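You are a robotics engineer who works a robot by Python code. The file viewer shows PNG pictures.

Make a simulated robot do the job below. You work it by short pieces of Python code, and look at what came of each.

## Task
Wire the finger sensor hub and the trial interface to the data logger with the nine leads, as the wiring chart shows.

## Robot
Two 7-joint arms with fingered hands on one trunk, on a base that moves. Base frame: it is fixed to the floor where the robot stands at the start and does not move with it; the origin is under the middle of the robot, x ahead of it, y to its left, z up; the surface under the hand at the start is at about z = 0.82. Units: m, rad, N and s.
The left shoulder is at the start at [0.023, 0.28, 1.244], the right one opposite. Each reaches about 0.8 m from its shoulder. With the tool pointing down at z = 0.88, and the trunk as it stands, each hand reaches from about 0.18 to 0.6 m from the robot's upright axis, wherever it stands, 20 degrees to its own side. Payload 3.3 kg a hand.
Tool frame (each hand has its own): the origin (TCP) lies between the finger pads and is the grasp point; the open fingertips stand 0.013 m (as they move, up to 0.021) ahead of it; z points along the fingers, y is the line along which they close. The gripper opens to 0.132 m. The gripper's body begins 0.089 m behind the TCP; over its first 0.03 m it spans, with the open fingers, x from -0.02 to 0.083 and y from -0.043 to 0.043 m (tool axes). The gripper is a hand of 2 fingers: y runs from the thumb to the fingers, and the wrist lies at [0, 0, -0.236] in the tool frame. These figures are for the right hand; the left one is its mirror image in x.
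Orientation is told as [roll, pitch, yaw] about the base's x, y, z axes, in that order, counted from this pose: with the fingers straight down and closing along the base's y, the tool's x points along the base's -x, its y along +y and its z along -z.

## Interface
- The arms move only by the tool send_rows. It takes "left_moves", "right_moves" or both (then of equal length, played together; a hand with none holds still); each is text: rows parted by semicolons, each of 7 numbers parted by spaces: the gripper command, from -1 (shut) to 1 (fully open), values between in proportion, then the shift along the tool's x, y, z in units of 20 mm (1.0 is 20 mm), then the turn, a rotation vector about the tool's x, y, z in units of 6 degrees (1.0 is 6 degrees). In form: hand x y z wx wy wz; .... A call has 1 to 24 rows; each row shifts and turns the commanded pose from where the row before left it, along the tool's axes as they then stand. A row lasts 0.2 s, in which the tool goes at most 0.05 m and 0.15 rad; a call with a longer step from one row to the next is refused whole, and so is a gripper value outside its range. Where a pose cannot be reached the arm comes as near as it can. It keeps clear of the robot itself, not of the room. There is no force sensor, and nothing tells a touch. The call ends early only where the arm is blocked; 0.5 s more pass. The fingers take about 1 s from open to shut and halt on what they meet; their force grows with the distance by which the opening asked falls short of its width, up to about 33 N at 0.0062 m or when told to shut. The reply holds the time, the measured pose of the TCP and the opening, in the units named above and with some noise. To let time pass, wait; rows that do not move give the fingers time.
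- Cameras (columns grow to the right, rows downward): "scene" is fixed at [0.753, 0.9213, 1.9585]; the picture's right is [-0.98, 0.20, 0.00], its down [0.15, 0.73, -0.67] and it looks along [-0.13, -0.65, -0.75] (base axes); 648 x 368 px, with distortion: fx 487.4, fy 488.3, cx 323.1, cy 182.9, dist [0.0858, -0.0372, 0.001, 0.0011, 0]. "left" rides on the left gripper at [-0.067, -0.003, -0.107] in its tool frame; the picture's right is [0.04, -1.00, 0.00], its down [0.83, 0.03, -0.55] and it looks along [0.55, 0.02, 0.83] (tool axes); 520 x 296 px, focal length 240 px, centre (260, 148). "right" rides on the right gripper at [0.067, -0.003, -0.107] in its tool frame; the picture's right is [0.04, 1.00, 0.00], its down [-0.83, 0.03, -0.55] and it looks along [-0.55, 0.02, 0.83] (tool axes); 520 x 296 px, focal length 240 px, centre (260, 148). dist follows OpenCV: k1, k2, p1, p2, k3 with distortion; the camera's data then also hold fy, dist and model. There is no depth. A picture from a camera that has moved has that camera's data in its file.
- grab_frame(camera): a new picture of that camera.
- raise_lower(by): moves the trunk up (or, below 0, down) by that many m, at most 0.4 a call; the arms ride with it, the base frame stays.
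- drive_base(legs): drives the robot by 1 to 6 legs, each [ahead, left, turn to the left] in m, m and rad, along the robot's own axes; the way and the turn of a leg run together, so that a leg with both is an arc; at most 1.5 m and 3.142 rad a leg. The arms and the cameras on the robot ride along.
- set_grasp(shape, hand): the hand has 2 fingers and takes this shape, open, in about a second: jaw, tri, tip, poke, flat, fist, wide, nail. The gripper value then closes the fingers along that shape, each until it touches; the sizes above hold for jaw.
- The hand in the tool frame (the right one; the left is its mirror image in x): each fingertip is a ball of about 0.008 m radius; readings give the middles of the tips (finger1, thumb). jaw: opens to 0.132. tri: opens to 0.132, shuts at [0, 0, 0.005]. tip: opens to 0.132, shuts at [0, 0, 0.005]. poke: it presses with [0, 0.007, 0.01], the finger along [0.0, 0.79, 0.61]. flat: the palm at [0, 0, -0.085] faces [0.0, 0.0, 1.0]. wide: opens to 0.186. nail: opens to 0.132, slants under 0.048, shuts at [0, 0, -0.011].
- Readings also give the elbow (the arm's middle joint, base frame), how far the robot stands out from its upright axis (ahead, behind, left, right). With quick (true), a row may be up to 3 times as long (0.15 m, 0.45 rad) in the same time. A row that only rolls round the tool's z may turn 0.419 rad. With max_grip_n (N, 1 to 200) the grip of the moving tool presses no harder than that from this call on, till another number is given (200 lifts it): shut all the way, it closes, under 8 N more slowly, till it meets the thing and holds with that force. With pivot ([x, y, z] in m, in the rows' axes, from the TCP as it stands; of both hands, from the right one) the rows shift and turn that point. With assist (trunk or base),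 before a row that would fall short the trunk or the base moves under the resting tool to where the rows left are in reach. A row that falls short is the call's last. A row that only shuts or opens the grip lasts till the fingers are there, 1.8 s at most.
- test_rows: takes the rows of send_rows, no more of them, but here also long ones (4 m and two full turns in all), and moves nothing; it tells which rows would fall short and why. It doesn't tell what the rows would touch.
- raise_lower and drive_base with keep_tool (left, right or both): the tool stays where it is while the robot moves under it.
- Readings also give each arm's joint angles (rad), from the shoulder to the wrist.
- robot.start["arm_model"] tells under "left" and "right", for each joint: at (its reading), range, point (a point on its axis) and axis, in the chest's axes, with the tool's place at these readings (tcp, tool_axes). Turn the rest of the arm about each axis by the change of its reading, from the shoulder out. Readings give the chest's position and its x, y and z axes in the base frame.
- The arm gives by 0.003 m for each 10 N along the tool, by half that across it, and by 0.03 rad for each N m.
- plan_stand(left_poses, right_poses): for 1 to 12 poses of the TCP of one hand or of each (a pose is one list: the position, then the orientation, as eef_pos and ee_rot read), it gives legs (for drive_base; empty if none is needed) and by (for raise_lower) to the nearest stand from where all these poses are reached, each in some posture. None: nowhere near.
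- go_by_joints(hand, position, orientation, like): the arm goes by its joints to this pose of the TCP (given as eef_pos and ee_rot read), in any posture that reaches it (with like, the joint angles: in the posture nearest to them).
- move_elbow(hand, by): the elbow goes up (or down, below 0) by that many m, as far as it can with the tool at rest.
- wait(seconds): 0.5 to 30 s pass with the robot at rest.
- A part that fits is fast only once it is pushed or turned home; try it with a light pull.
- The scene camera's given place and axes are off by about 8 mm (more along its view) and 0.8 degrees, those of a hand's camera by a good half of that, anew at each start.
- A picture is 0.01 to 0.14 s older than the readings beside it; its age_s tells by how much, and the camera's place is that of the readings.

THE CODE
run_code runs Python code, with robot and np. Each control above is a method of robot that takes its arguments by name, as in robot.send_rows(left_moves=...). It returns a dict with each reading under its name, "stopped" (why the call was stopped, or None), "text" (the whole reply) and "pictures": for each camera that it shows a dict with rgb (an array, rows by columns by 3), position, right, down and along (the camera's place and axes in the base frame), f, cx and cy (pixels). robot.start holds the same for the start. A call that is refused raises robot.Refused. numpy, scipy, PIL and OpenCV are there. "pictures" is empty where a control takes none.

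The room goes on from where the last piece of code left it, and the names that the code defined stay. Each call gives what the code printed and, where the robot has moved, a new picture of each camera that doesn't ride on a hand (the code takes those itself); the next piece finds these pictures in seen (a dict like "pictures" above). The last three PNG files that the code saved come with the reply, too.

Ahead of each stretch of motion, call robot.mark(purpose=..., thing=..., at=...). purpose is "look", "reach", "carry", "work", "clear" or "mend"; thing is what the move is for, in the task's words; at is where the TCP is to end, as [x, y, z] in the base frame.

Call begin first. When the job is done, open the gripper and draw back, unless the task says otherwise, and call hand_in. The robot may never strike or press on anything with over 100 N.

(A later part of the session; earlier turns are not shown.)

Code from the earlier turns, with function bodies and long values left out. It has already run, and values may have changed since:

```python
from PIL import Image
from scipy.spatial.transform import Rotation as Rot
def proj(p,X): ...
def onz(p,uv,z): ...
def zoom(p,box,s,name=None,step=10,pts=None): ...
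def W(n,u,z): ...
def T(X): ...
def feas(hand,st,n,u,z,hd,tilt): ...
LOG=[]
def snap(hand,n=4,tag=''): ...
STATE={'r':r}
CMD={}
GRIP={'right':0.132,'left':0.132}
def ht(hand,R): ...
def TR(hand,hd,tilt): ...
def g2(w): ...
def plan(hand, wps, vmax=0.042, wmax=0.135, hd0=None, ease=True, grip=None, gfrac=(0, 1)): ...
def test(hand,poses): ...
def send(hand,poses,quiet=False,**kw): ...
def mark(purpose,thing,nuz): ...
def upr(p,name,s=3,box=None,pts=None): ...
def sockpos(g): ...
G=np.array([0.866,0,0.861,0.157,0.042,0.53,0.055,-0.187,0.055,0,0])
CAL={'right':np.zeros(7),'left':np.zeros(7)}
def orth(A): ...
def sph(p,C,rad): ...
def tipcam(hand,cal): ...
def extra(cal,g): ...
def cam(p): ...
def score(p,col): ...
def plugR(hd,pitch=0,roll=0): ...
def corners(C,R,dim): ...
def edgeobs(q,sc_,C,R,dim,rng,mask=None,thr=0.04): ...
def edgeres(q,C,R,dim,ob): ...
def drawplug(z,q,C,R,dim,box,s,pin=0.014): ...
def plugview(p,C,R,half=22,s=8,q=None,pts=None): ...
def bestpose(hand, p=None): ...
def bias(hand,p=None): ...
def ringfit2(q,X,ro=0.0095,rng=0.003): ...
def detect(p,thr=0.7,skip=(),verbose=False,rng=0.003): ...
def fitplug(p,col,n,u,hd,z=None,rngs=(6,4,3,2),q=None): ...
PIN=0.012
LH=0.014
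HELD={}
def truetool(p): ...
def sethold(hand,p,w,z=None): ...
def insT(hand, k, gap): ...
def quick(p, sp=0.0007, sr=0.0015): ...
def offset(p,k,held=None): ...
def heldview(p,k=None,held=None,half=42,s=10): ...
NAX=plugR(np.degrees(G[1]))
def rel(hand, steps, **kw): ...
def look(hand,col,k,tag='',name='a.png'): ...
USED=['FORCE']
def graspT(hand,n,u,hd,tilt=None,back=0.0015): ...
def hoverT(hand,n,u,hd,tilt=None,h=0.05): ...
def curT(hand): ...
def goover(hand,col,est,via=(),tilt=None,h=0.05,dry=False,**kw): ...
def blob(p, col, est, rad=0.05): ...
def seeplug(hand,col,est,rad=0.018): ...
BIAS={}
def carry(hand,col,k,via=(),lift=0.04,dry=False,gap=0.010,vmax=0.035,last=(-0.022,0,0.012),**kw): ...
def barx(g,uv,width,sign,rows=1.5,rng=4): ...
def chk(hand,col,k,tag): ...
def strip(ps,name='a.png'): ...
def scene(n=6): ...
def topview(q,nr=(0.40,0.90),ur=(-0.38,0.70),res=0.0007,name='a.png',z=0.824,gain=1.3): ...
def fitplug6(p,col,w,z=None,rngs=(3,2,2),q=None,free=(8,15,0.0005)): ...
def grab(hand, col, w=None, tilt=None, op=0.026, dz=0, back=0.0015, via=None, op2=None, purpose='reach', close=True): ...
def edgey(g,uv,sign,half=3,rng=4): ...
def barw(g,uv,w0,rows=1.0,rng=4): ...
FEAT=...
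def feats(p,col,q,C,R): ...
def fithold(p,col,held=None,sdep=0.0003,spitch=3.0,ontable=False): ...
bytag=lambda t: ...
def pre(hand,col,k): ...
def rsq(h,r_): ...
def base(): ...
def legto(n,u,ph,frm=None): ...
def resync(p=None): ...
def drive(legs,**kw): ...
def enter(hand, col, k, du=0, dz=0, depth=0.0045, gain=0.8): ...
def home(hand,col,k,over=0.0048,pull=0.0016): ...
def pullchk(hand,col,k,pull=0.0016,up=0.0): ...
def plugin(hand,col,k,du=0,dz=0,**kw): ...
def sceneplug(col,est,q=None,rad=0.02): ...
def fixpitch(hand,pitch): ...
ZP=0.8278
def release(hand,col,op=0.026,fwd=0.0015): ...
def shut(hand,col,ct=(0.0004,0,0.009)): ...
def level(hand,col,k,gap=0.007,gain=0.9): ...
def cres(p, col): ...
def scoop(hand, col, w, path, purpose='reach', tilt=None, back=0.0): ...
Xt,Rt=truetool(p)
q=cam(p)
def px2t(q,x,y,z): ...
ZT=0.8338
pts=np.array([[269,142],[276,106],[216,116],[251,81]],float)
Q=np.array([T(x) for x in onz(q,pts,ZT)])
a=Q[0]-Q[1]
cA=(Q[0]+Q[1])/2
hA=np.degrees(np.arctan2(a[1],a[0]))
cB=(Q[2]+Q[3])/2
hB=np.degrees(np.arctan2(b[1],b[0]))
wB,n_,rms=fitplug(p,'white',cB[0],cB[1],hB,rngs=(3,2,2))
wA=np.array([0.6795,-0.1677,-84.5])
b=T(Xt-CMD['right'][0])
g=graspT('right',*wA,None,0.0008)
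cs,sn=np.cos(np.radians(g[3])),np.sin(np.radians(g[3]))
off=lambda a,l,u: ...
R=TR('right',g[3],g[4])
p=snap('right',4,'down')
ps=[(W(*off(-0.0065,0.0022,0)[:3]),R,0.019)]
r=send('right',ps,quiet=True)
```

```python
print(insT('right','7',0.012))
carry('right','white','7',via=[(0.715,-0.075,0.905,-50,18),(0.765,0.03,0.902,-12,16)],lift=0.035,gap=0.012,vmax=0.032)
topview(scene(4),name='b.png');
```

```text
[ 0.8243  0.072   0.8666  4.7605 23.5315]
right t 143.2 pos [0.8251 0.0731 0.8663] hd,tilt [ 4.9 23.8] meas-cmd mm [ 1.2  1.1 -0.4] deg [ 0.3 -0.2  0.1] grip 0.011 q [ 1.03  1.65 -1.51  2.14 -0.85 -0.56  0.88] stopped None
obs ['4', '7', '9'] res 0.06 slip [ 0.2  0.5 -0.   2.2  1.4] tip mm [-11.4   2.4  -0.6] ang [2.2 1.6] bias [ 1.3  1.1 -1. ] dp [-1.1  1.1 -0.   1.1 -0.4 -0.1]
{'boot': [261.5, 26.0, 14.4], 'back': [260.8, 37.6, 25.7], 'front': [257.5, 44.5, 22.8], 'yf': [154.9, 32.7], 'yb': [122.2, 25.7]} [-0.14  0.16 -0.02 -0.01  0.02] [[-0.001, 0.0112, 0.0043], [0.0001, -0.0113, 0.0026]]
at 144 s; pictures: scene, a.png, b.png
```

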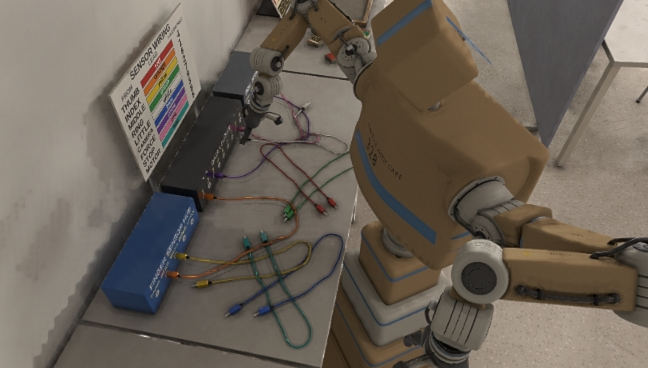

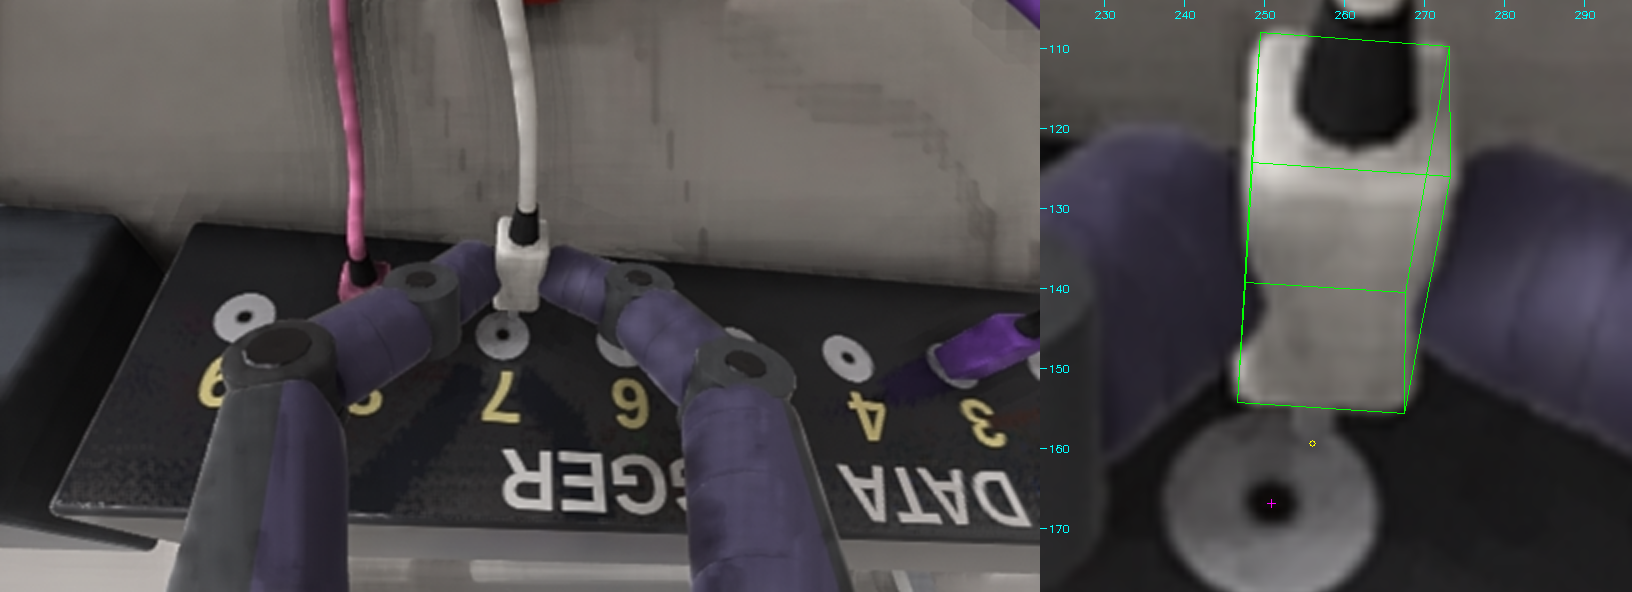

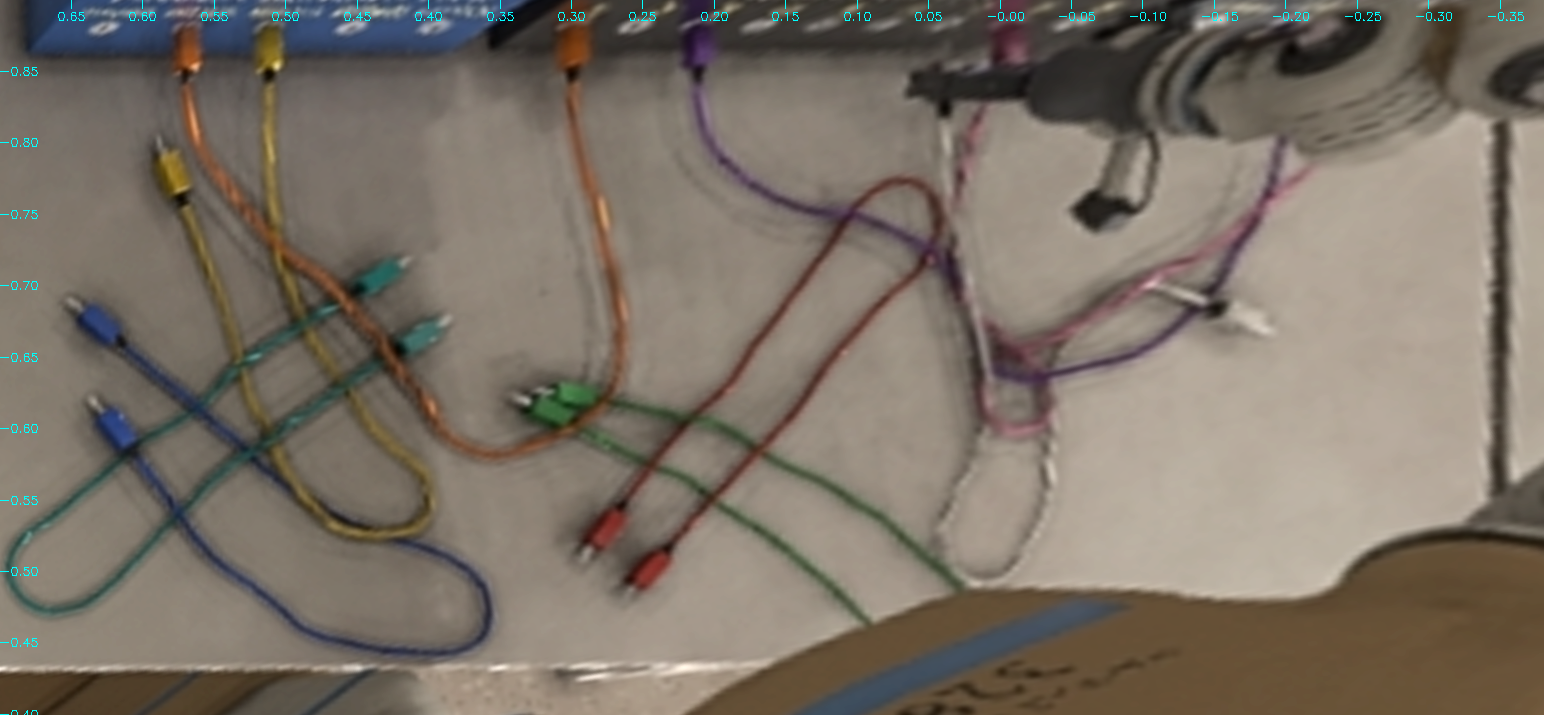

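```python
print(plugin('right','white','7',du=-0.0001,dz=0.0003))
```

```text
enter obs ['4', '5', '9'] tip mm [ 3.4 -0.8  0.3] lag [-1.  -0.6  0.7] lag(read) [-1.4 -0.3  1.7] grip 0.0104
slip at entry [ 0.3  0.3  0.   2.2 -0.8]
home obs ['4', '5', '9'] tip mm [10.7 -0.8 -0.8] lag [-6.6 -0.6  0.5] lag(read) [-7.7 -1.1  1.4] grip 0.0113
ring 5.1
pull obs ['4', '5', '9'] tip mm [ 9.7 -0.8 -0.8] lag [ 1.2 -0.5 -0.3] lag(read) [ 0.9 -0.5  0.3] grip 0.0113
ring after pull 10.8
False
at 147 s; pictures: scene, a.png
```

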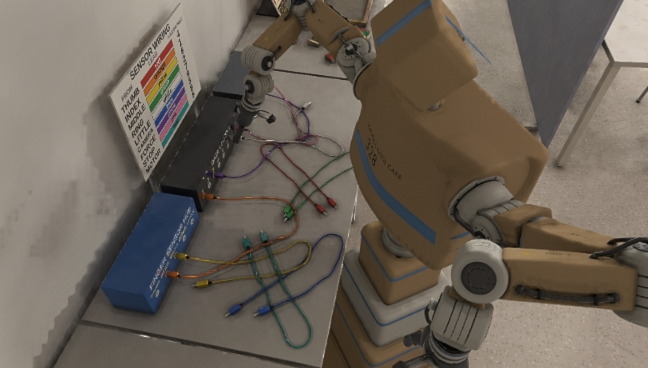

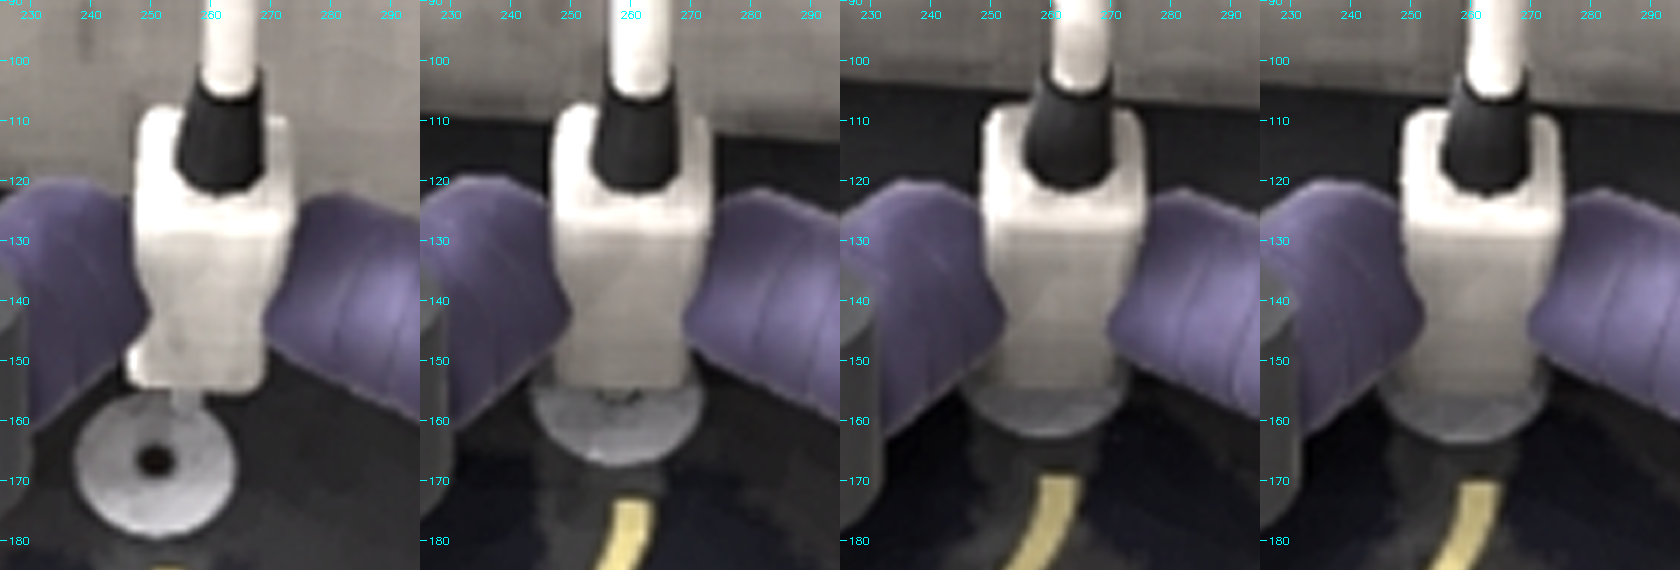

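```python
idx=[16,25,28,39,45,51,63,73]
for i in idx:
    p=LOG[i]; X,R=truetool(p); k=p['tag'].split()[1]; print(p['tag'],ht('right',R)[1].round(1),((NAX.T@(X-sockpos(G)[k]))*1e3).round(1))
ims=[zoom(np.clip(LOG[i]['rgb']*1.8,0,255).astype(np.uint8),(235,100,290,180),7) for i in idx]
Image.fromarray(np.vstack([np.hstack(ims[:4]),np.hstack(ims[4:])])).save('a.png')
print(FEAT, HELD['right'])
```

```text
home 3 17.7 [-14.5   0.    6.5]
home 8 19.3 [-18.2  -0.1   6.9]
home 8 19.3 [-13.8   0.    6.4]
home 1 13.9 [-15.1  -1.3   6.7]
home INDEX 19.5 [-14.8   1.5   6. ]
home MIDDLE 15.9 [-15.8   0.4   7.2]
home STOP 5.6 [-15.3  -2.    7.4]
home 7 21.8 [-17.6  -0.4   6. ]
{'boot': array([-0.0155,  0.    ,  0.    ]), 'back': array([-0.0137,  0.    ,  0.003 ]), 'front': array([0.0105, 0.    , 0.0052]), 'yf': array([0.0137, 0.    , 0.0056]), 'yb': array([-0.014 ,  0.    ,  0.0039])} (array([ 0.0004, -0.0007,  0.007 ]), array([[-0.9253, -0.0411, -0.377 ],
       [-0.0414,  0.9991, -0.0073],
       [ 0.3769,  0.0088, -0.9262]]))
at 147 s; pictures: a.png
```

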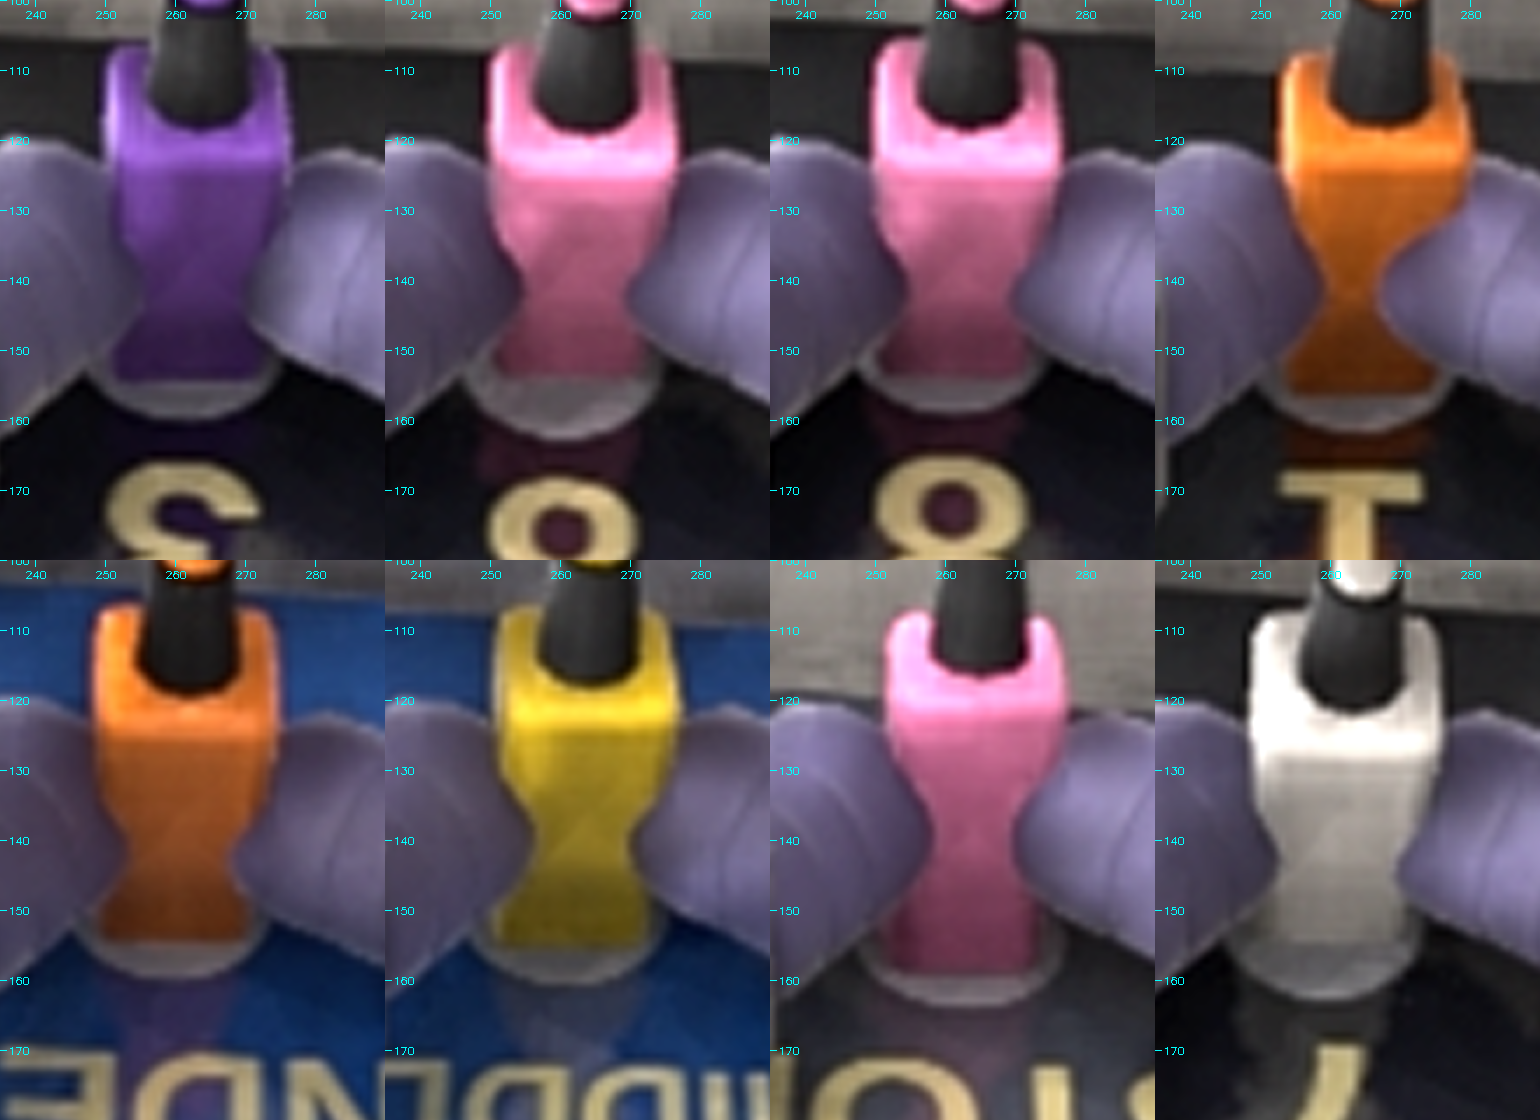

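```python
_cres0=cres
def cres(p,col):
    if col!='white': return _cres0(p,col)
    Ct,Rt=HELD[p['hand']]; q=tipcam(p['hand'],CAL[p['hand']]); d=Ct+Rt@FEAT['yf']-q['position']; d/=np.linalg.norm(d); ang=np.arcsin(-d@Rt[:,2])
    m0=feats(STATE['pre'][0],col,q,Ct,Rt); m=feats(p,col,q,Ct,Rt); yf=m0['yf'][0]+m['yb'][0]-m0['yb'][0]; x=proj(q,Ct+Rt@FEAT['yf'])[0,0]
    y,s=edgey(np.log(p['rgb'].astype(float)[:,:,0]+8)*40,(x,yf+7.0),-1,1.5,rng=3.5)
    return round(float(y-yf)*np.cos(np.radians(38))/np.cos(ang),1)
print(cres(LOG[73],'white'),cres(LOG[74],'white'))
def press(hand,steps):
    # (dn,du,dz,dtilt) cumulative, turning about the held plug's nose
    X,R=CMD[hand]; Ct,Rt=HELD[hand]; nose=X+R@(Ct+Rt[:,0]*LH); ps=[]
    for s in steps:
        D=Rot.from_rotvec(-NAX[:,1]*np.radians(s[3])).as_matrix(); ps.append((nose+NAX@np.array(s[:3])+D@(X-nose),D@R,GRIP[hand]))
    return send(hand,ps,quiet=True)
X,R=CMD['right']; D=Rot.from_rotvec(-NAX[:,1]*np.radians(2)).as_matrix(); print(ht('right',R),ht('right',D@R))
mark('work','white lead',insT('right','7',-PIN))
press('right',[(0.005,-0.0004,-0.0003,0.7),(0.009,-0.0004,-0.0005,1.5),(0.0112,-0.0004,-0.0007,2.0)])
p1,o1,lag1=chk('right','white','7','home'); print(cres(p1,'white'),ht('right',truetool(p1)[1]))
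strip([LOG[73],p1])
```

```text
8.3 8.5
(np.float64(3.034318091877026), np.float64(22.23727251913083)) (np.float64(3.0354941965689477), np.float64(24.234950532937226))
home obs ['4', '5', '9'] tip mm [14.5 -0.9 -0.6] lag [-5.2 -0.5  0.5] lag(read) [-5.9 -0.6  0.3] grip 0.012
5.1 (np.float64(3.249076544404744), np.float64(23.87286129687745))
at 148 s; pictures: scene, a.png
```

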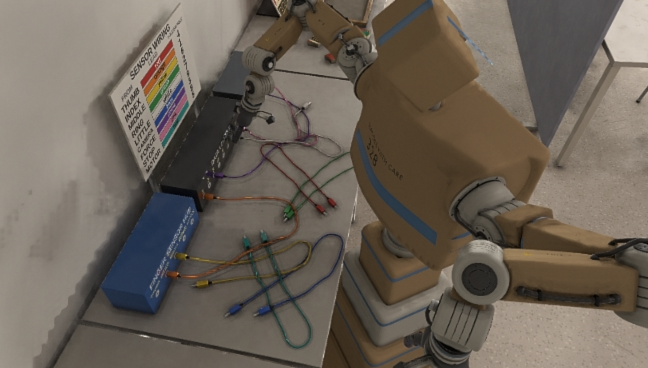

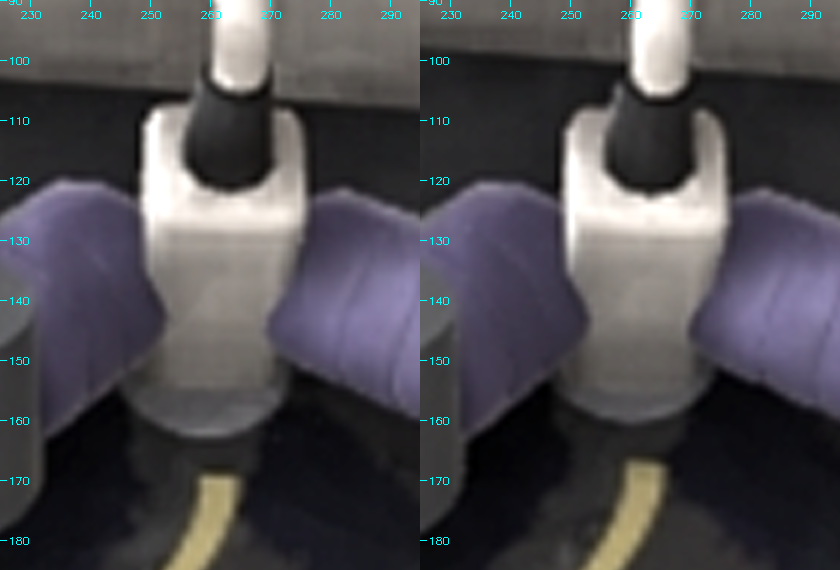

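```python
def pullchk(hand,col,k,pull=0.0016,up=0.0,dt=-1.5):
    p1,o1,lag1=STATE['home']; B=max(-lag1[0],0)+0.0006+pull
    press(hand,[(-B*0.6,0,up,dt*0.6),(-B,0,up,dt)])
    p2,o2,lag2=chk(hand,col,k,'pull'); c=cres(p2,col); print('ring after pull',c)
    strip([STATE['pre'][0],STATE['enter'][0],p1,p2])
    if k not in USED: USED.append(k)
    return c<6.3
def home(hand,col,k,over=0.0052,pull=0.0016):
    p,o,lag=STATE['enter']
    D=PIN+0.0012-o[0]+lag[0]+over; dz=-0.0006; du=np.clip(lag[1]*0.6,-0.0005,0.0005)
    press(hand,[(D*0.45,du,dz/2,0.5),(D*0.8,du,dz,1.3),(D,du,dz,1.8)])
    p1,o1,lag1=chk(hand,col,k,'home'); c=cres(p1,col); print('ring',c); dt=1.8
    for i in range(2):
        if c<6.0 or lag1[0]<-0.0085: break
        d=min(0.003,(c-5.2)/1.1*0.001+0.001); press(hand,[(d*0.6,0,-0.0003,0.4),(d,0,-0.0005,0.8)]); dz-=0.0005; dt+=0.8
        p1,o1,lag1=chk(hand,col,k,'home'); c=cres(p1,col); print('ring',c)
    if c>=6.0: strip([STATE['pre'][0],p,p1]); print('NOT FLUSH'); return False
    return pullchk(hand,col,k,pull,-dz*0.6,-dt*0.8)
print(pullchk('right','white','7',up=0.0004))
q=scene(6); topview(q,(0.45,0.87),(-0.32,0.25),0.0005,'b.png');
```

```text
pull obs ['4', '5', '9'] tip mm [13.4 -0.8 -0.8] lag [ 1.1 -0.2 -0.1] lag(read) [ 1.4 -0.3 -0.8] grip 0.0109
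ring after pull 5.5
True
at 149 s; pictures: scene, a.png, b.png
```

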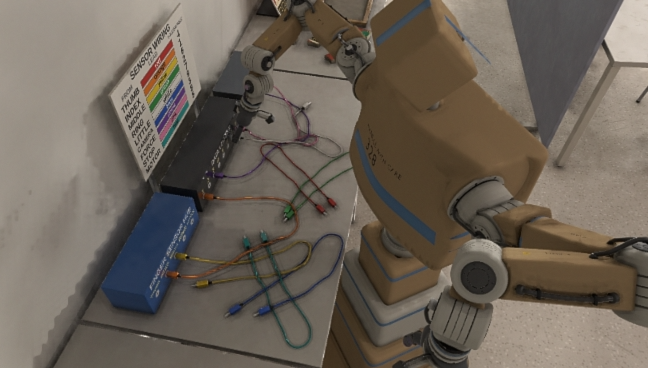

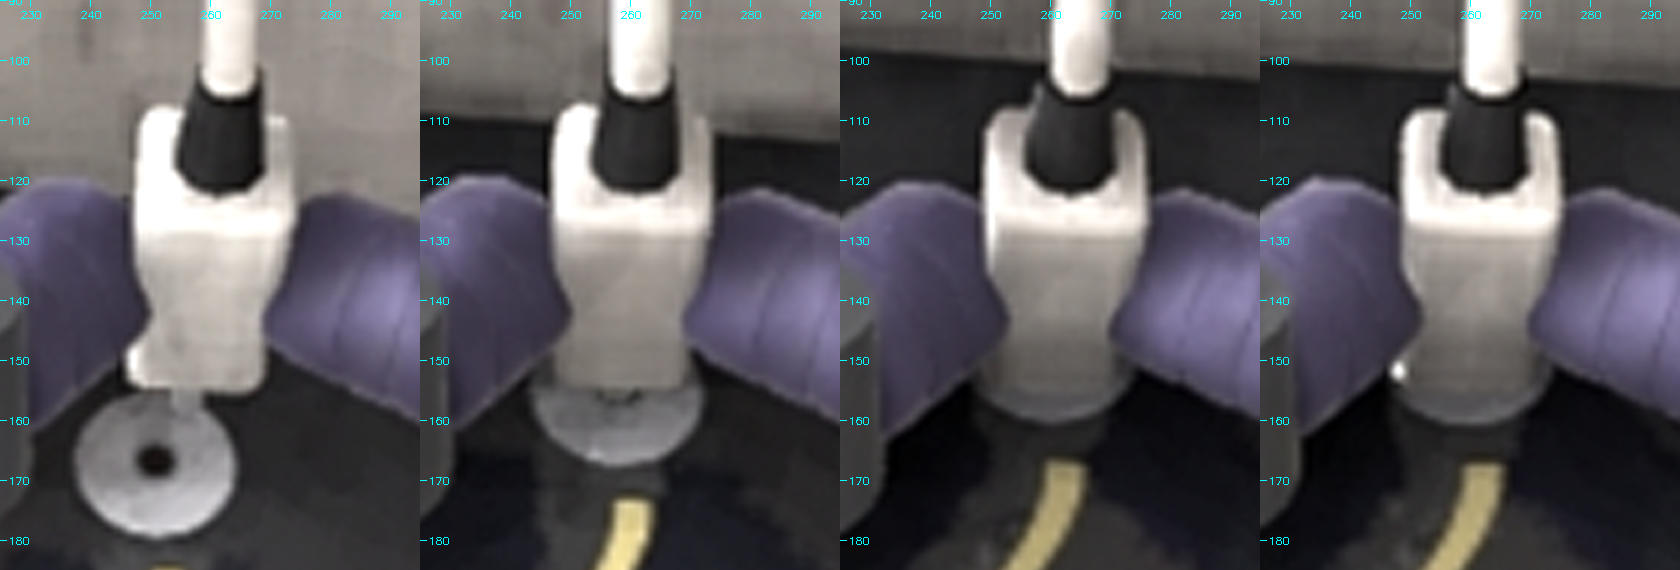

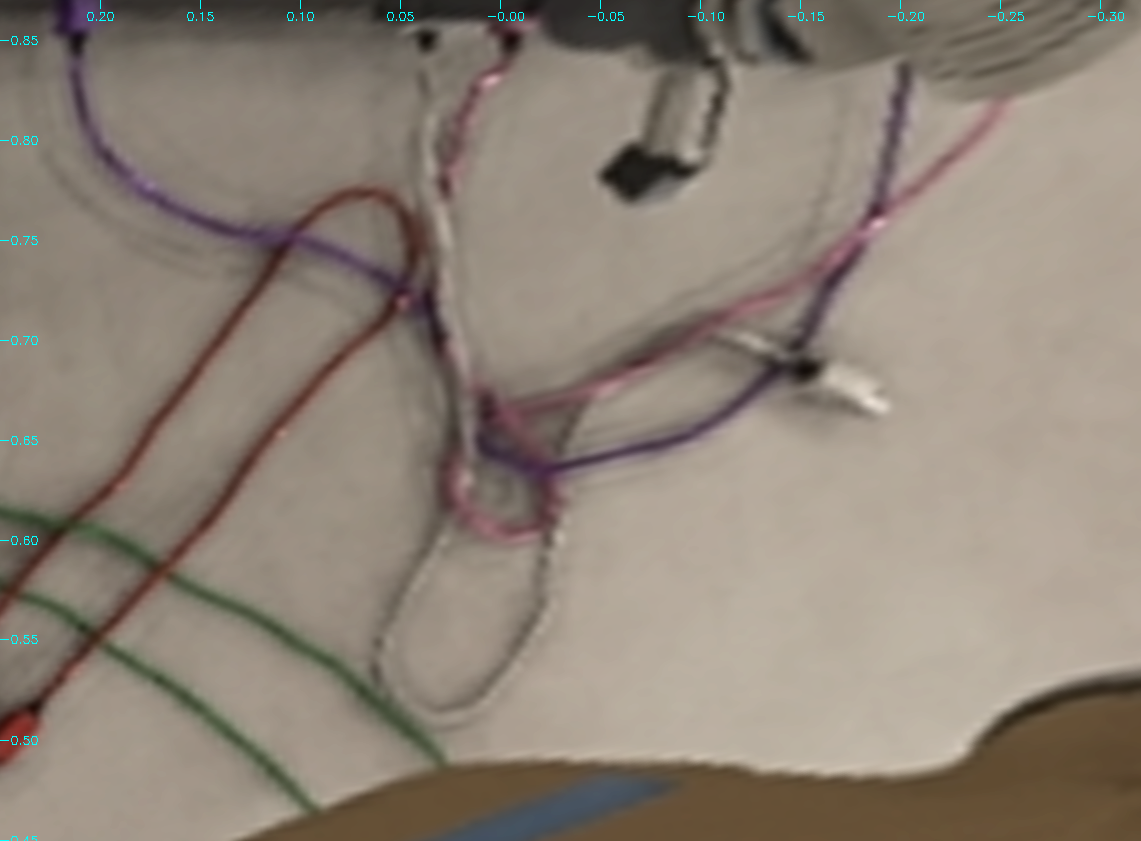

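```python
wB=sceneplug('white',(0.678,-0.168,-115),q)
print(base())
print([ (j['range']) for j in robot.start['arm_model']['right']['joints']] if 'joints' in robot.start['arm_model']['right'] else robot.start['arm_model']['right'])
c=curT('right'); up=c+[-0.008,0,0.028,0,0]
goover('right','white',wB,via=[up,(0.77,-0.03,0.925,-40,18)],dry=True)
for hd in (-100,-110,-115,-120): print(hd,feas('right',(*base()[:3],0),wB[0],wB[1],0.8354,hd,18))
```

```text
scene white [   0.674   -0.171 -118.   ] [   0.6767   -0.1722 -113.4697] 0.52
[ 0.2746  0.3319 36.3802]
{'at': [2.42566, 0.34959, -1.91166, 1.71828, -1.45019, 0.76603, 1.27758], 'range': [[-1.15192, 2.96706], [-0.40143, 2.56563], [-2.56563, 2.56563], [0.03491, 2.51327], [-1.46608, 1.46608], [-2.00713, 2.00713], [-3.00197, 3.00197]], 'point': [[0.0167, -0.2155, 0.0007], [0.0167, -0.2815, 0.0006], [0.0704, -0.3115, 0.0626], [0.2089, -0.3564, 0.2081], [0.301, -0.179, 0.2126], [0.349, -0.1931, 0.1625], [0.35, -0.193, 0.1075]], 'axis': [[0.0, -1.0, -0.0011], [0.7562, 0.0007, -0.6543], [0.6148, -0.3433, 0.7101], [-0.6377, 0.3134, 0.7036], [0.6763, -0.2094, 0.7062], [0.2892, 0.9572, 0.0069], [0.0194, 0.0013, -0.9998]], 'slides': [False, False, False, False, False, False, False], 'tcp': [0.3536, -0.1928, -0.0738], 'tool_axes': [[-0.9998, 0.0002, -0.0194], [0.0002, 1.0, 0.0013], [0.0194, 0.0013, -0.9998]]}
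17 every row is in reach
right fingertips at the last pose, as now bent (base frame): [[0.579, -0.415, 0.881], [0.563, -0.398, 0.882]]
-100 (np.float64(0.6168527851942348), array([ 0.72  ,  1.8904, -1.6749,  1.8855, -0.8492, -0.2383,  2.381 ]))
-110 (np.float64(0.46884765814087226), array([ 0.7432,  1.8647, -1.6563,  1.8269, -0.9201, -0.1706,  2.5331]))
-115 (np.float64(0.4318782823898313), array([ 0.9817,  1.8624, -1.7905,  1.7835, -1.0342, -0.1674,  2.5681]))
-120 (np.float64(0.3664209211226641), array([ 0.9944,  1.8501, -1.7897,  1.7496, -1.0586, -0.1322,  2.6355]))
at 149 s; pictures: scene
```

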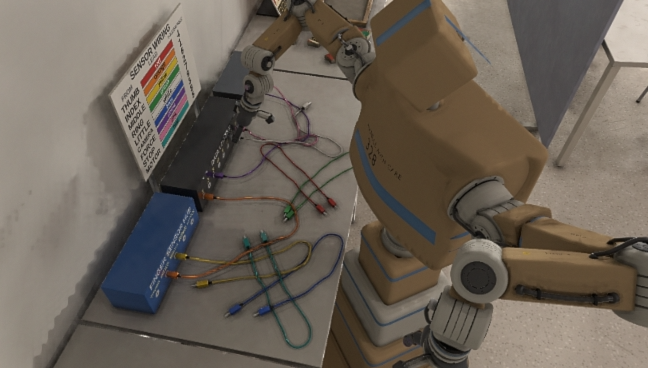

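```python
up=release('right','white')
wB2=goover('right','white',wB,via=[up,(0.77,-0.03,0.925,-40,18)])
```

```text
right t 153.3 pos [ 0.6838 -0.1579  0.8844] hd,tilt [-113.4   17.9] meas-cmd mm [ 0.4  0.1 -1. ] deg [0.1 0.  0.1] grip 0.0296 q [ 0.72  1.96 -1.43  1.93 -1.11 -0.09  2.63] stopped None
plug [   0.6704   -0.1759 -120.727 ] n 47 rms 0.41 moved [-6.3 -3.7 -7.3] obs []
at 153 s; pictures: scene, a.png
```

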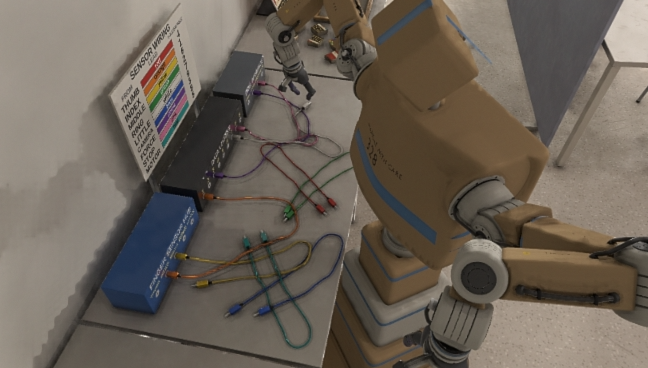

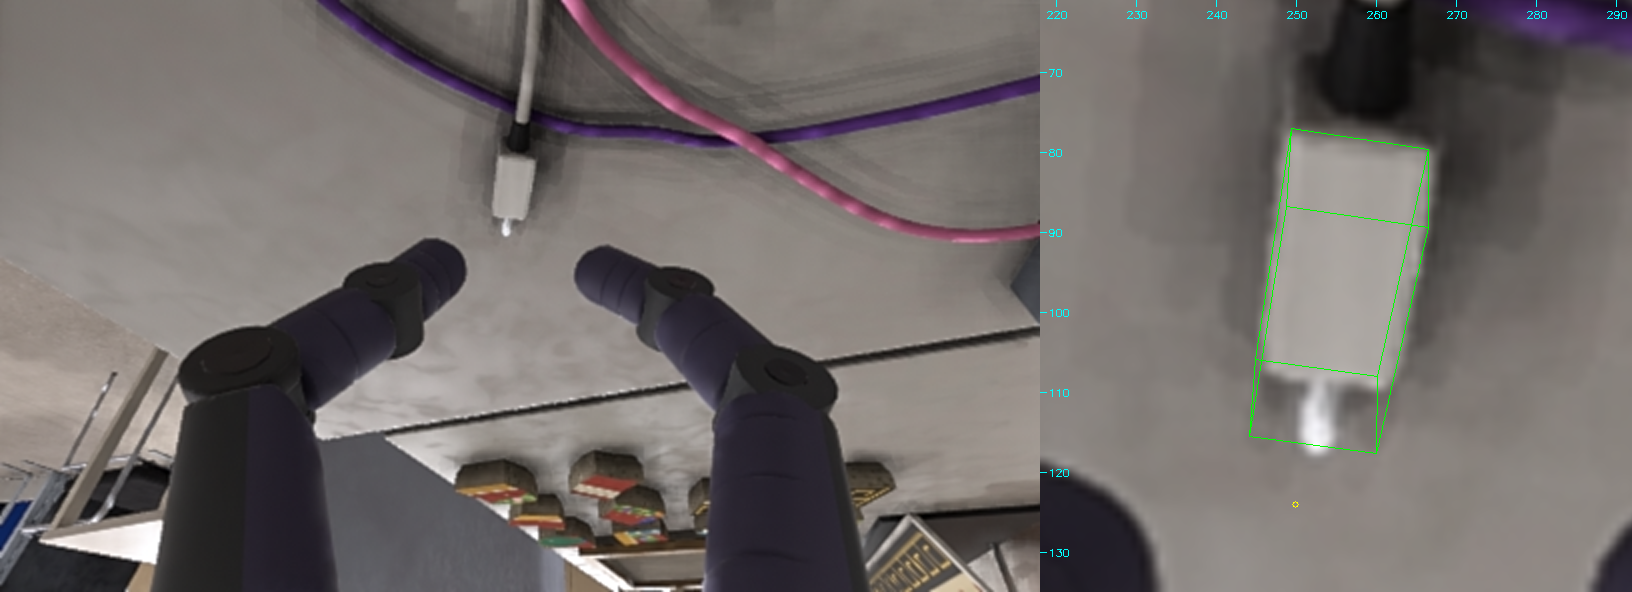

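```python
def topfit(p,col,front,rear,rngs=(2,1.5),name='a.png'):
    q=cam(p); Q=np.array([T(x) for x in onz(q,np.array([front,rear],float),0.8335)]); a=Q[0]-Q[1]; c=Q.mean(0); h=np.degrees(np.arctan2(a[1],a[0]))
    w,n_,rms=fitplug(p,col,c[0],c[1],h,rngs=rngs); print('manual',c[:2].round(4),h.round(1),'len',np.linalg.norm(a).round(4),'fit',w,n_,round(rms,2))
    Image.fromarray(np.hstack([plugview(p,W(c[0],c[1],ZP),plugR(h),37,8),plugview(p,W(w[0],w[1],ZP),plugR(w[2]),37,8)])).save(name)
    return np.r_[c[:2],h],w
p=STATE['over'][0]; wm,wf=topfit(p,'white',(253.3,108.7),(258.2,77.5))
```

```text
manual [ 0.6742 -0.1684] -119.1 len 0.0276 fit [   0.6744   -0.1688 -119.0992] 53 0.27
at 153 s; pictures: a.png
```

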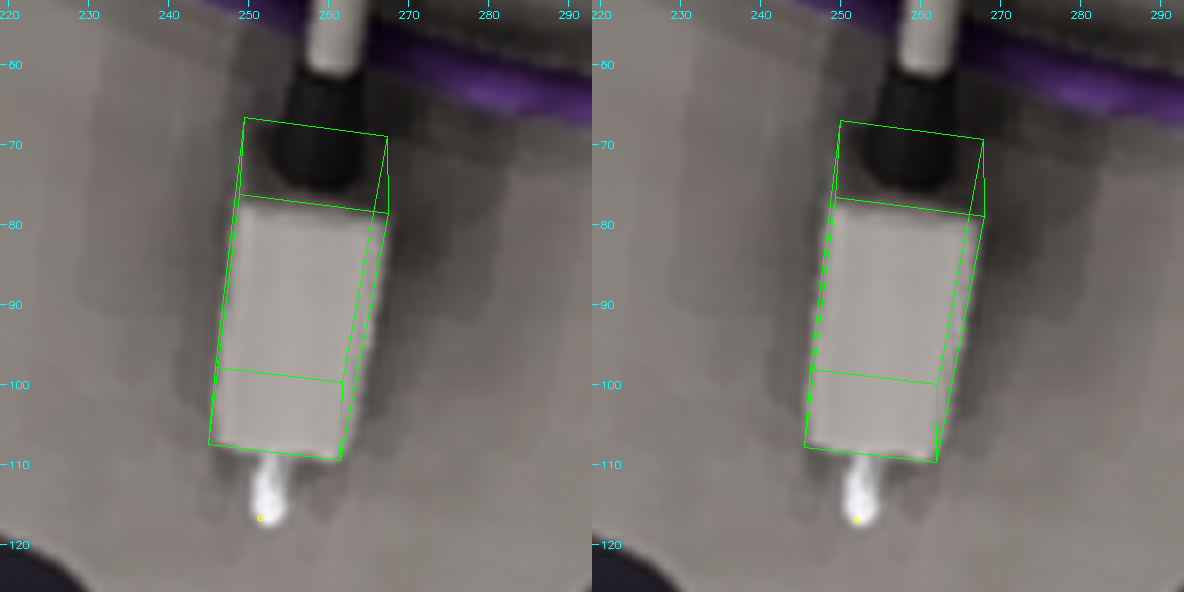

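```python
grab('right','white',np.array([0.6744,-0.1688,-118.4]))
```

```text
bias [-1.7 -2.2 -0.6]
down: high by mm 1.3 [[-0.0003, 0.0213, 0.0049], [0.0001, -0.0212, 0.0046]]
held Ct [-1.8  0.1  8.6] yaw -0.0 pitch 0.9 tool z 0.8355 obs [] grip 0.0098 [[0.0001, 0.0123, 0.0052], [0.0003, -0.0121, 0.004]] {'boot': [261.6, 11.5, 14.2], 'back': [261.2, 11.2, 25.2], 'front': [259.5, 26.3, 22.2], 'yf': [157.7, 22.7], 'yb': [122.3, 22.4]} [-0.05  0.05 -0.   -0.    0.  ]
at 156 s; pictures: scene, a.png
```

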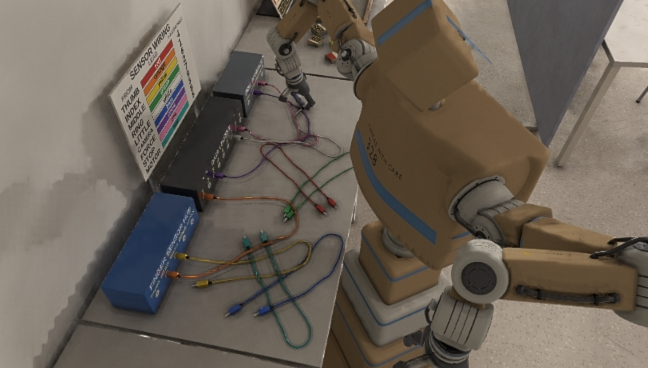

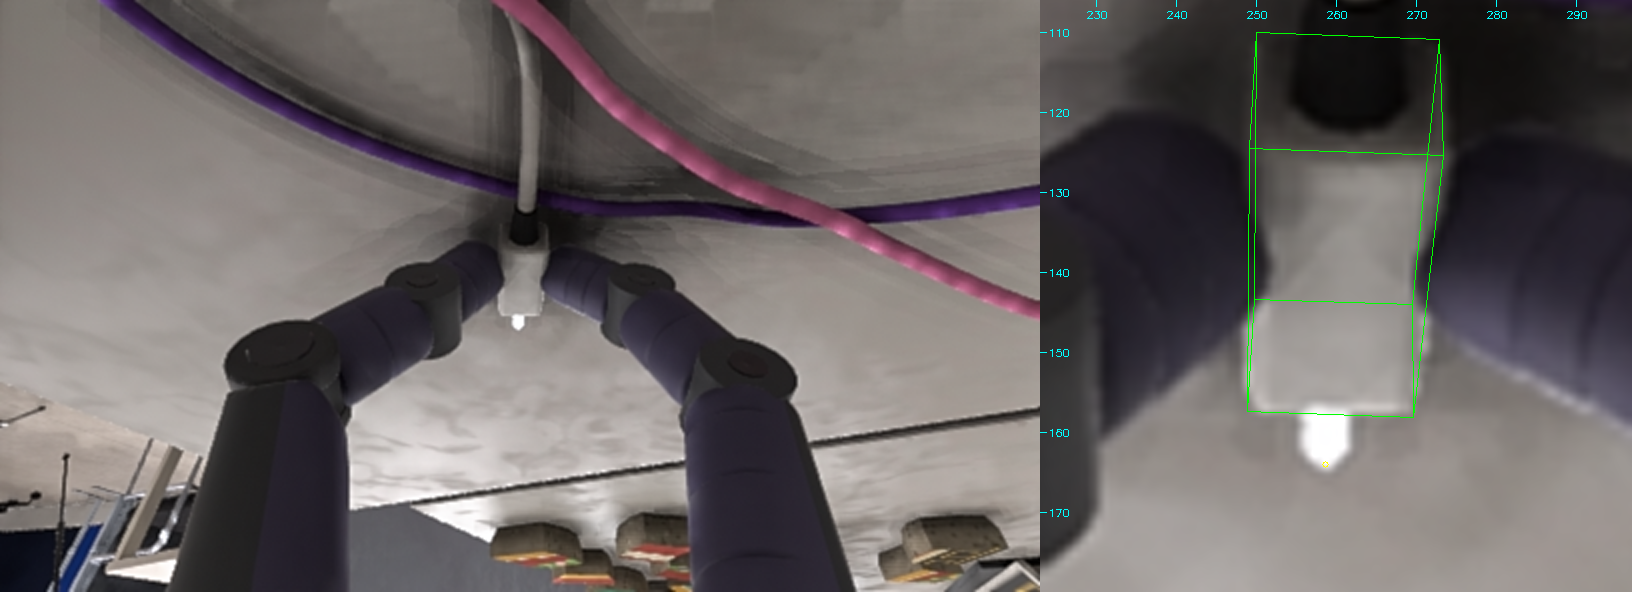

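```python
via=[(0.675,-0.09,0.915,-85,18),(0.72,0.06,0.925,-35,16),(0.755,0.24,0.915,-10,16),(0.785,0.37,0.895,-2,17)]
tg=insT('right','LITTLE',0.012); tg[:3]-=BIAS['right']; c=curT('right'); print(tg)
wps=[c+[0,0,0.035,0,0]]+[np.array(v,float) for v in via]+[tg+[-0.022,0,0.012,0,0],tg]
ps=plan('right',wps,vmax=0.033); print(len(ps)); print(test('right',ps))
print([T(x[0]).round(3).tolist() for x in ps])
```

```text
[ 0.8234  0.4209  0.8688  0.2303 16.8442]
26
right hand would fall short: row 12, 22, 23, 24 (row 12: joint 2, 4 at its end (1 is at the shoulder); short by 0.027 m and 0.14 rad; another posture of the arm reaches the last pose; with assist the robot looks for a place from which the rows are in reach)
right fingertips at the last pose, as now bent (base frame): [[0.893, 0.082, 0.884], [0.884, 0.06, 0.885]]
[[0.678, -0.164, 0.854], [0.678, -0.159, 0.884], [0.677, -0.144, 0.898], [0.676, -0.128, 0.905], [0.675, -0.111, 0.911], [0.675, -0.093, 0.914], [0.676, -0.075, 0.917], [0.68, -0.056, 0.919], [0.687, -0.037, 0.921], [0.694, -0.016, 0.923], [0.703, 0.007, 0.924], [0.712, 0.033, 0.925], [0.721, 0.063, 0.925], [0.728, 0.094, 0.924], [0.734, 0.126, 0.923], [0.739, 0.157, 0.921], [0.745, 0.188, 0.919], [0.751, 0.22, 0.917], [0.757, 0.251, 0.914], [0.764, 0.282, 0.91], [0.771, 0.313, 0.906], [0.778, 0.343, 0.9], [0.786, 0.374, 0.894], [0.792, 0.405, 0.888], [0.811, 0.421, 0.875], [0.823, 0.421, 0.869]]
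at 156 s; pictures: scene
```

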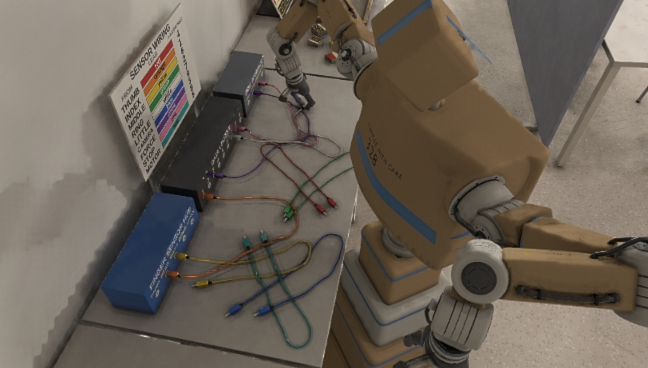

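```python
def trial(hand,k,via,lift=0.035,vmax=0.037,gap=0.012,**kw):
    tg=insT(hand,k,gap); tg[:3]-=BIAS[hand]; c=curT(hand)
    wps=[c+[0,0,lift,0,0]]+[np.array(v,float) for v in via]+[tg+[-0.022,0,0.012,0,0],tg]
    ps=plan(hand,wps,vmax=vmax,**kw); print(len(ps),test(hand,ps).split('\n')[0][:260]); return ps
for via in ([(0.72,-0.11,0.90,-80,18),(0.775,0.03,0.91,-30,14),(0.785,0.24,0.905,-5,15),(0.79,0.37,0.895,0,17)],
            [(0.74,-0.12,0.90,-75,16),(0.79,0.02,0.905,-25,12),(0.795,0.24,0.90,-3,14),(0.795,0.37,0.895,0,17)],
            [(0.70,-0.11,0.90,-85,18),(0.76,0.03,0.905,-40,10),(0.785,0.24,0.905,-5,15),(0.79,0.37,0.895,0,17)]):
    trial('right','LITTLE',via,vmax=0.04)
```

```text
24 right hand would fall short: row 20, 21, 22, 23 (row 20: joint 1, 2 at its end (1 is at the shoulder); short by 0.015 m and 0.017 rad; another posture of the arm reaches the last pose; with assist the robot looks for a place from which the rows are in reach)
25 every row is in reach
23 right hand would fall short: row 19, 20, 21, 22 (row 19: joint 1, 2 at its end (1 is at the shoulder); short by 0.012 m and 0.017 rad; another posture of the arm reaches the last pose; with assist the robot looks for a place from which the rows are in reach)
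at 156 s; pictures: scene
```

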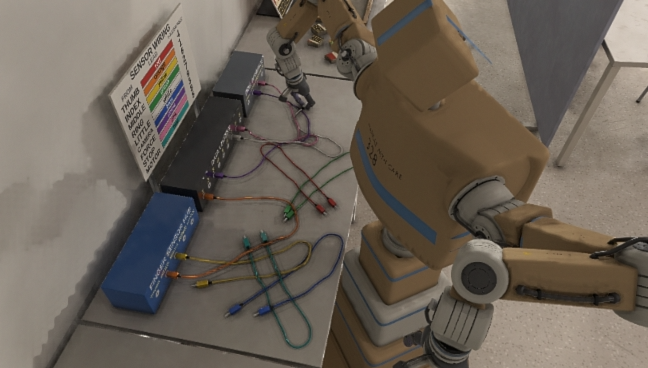

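```python
via=[(0.74,-0.12,0.90,-75,16),(0.79,0.02,0.905,-25,12),(0.795,0.24,0.90,-3,14),(0.795,0.37,0.895,0,17)]
ps=trial('right','LITTLE',via,vmax=0.04)
us_=[T(x[0])[1] for x in ps]; i0=int(np.argmax(np.array(us_)>0.28)); print(i0,us_[i0])
mark('carry','white lead',insT('right','LITTLE',0.012)); send('right',ps[:i0+1])
p=snap('right',3,'mid'); upr(p,'a.png',2)
topview(scene(5),name='b.png');
```

```text
25 every row is in reach
20 0.3131491406632791
right t 161.0 pos [0.7946 0.3126 0.8997] hd,tilt [-1.2 16. ] meas-cmd mm [-0.4 -0.5  1.7] deg [ 0.2 -0.1 -0.4] grip 0.0107 q [ 1.76  0.66 -2.07  1.93 -1.25 -0.27  1.91] stopped None
at 161 s; pictures: scene, a.png, b.png
```

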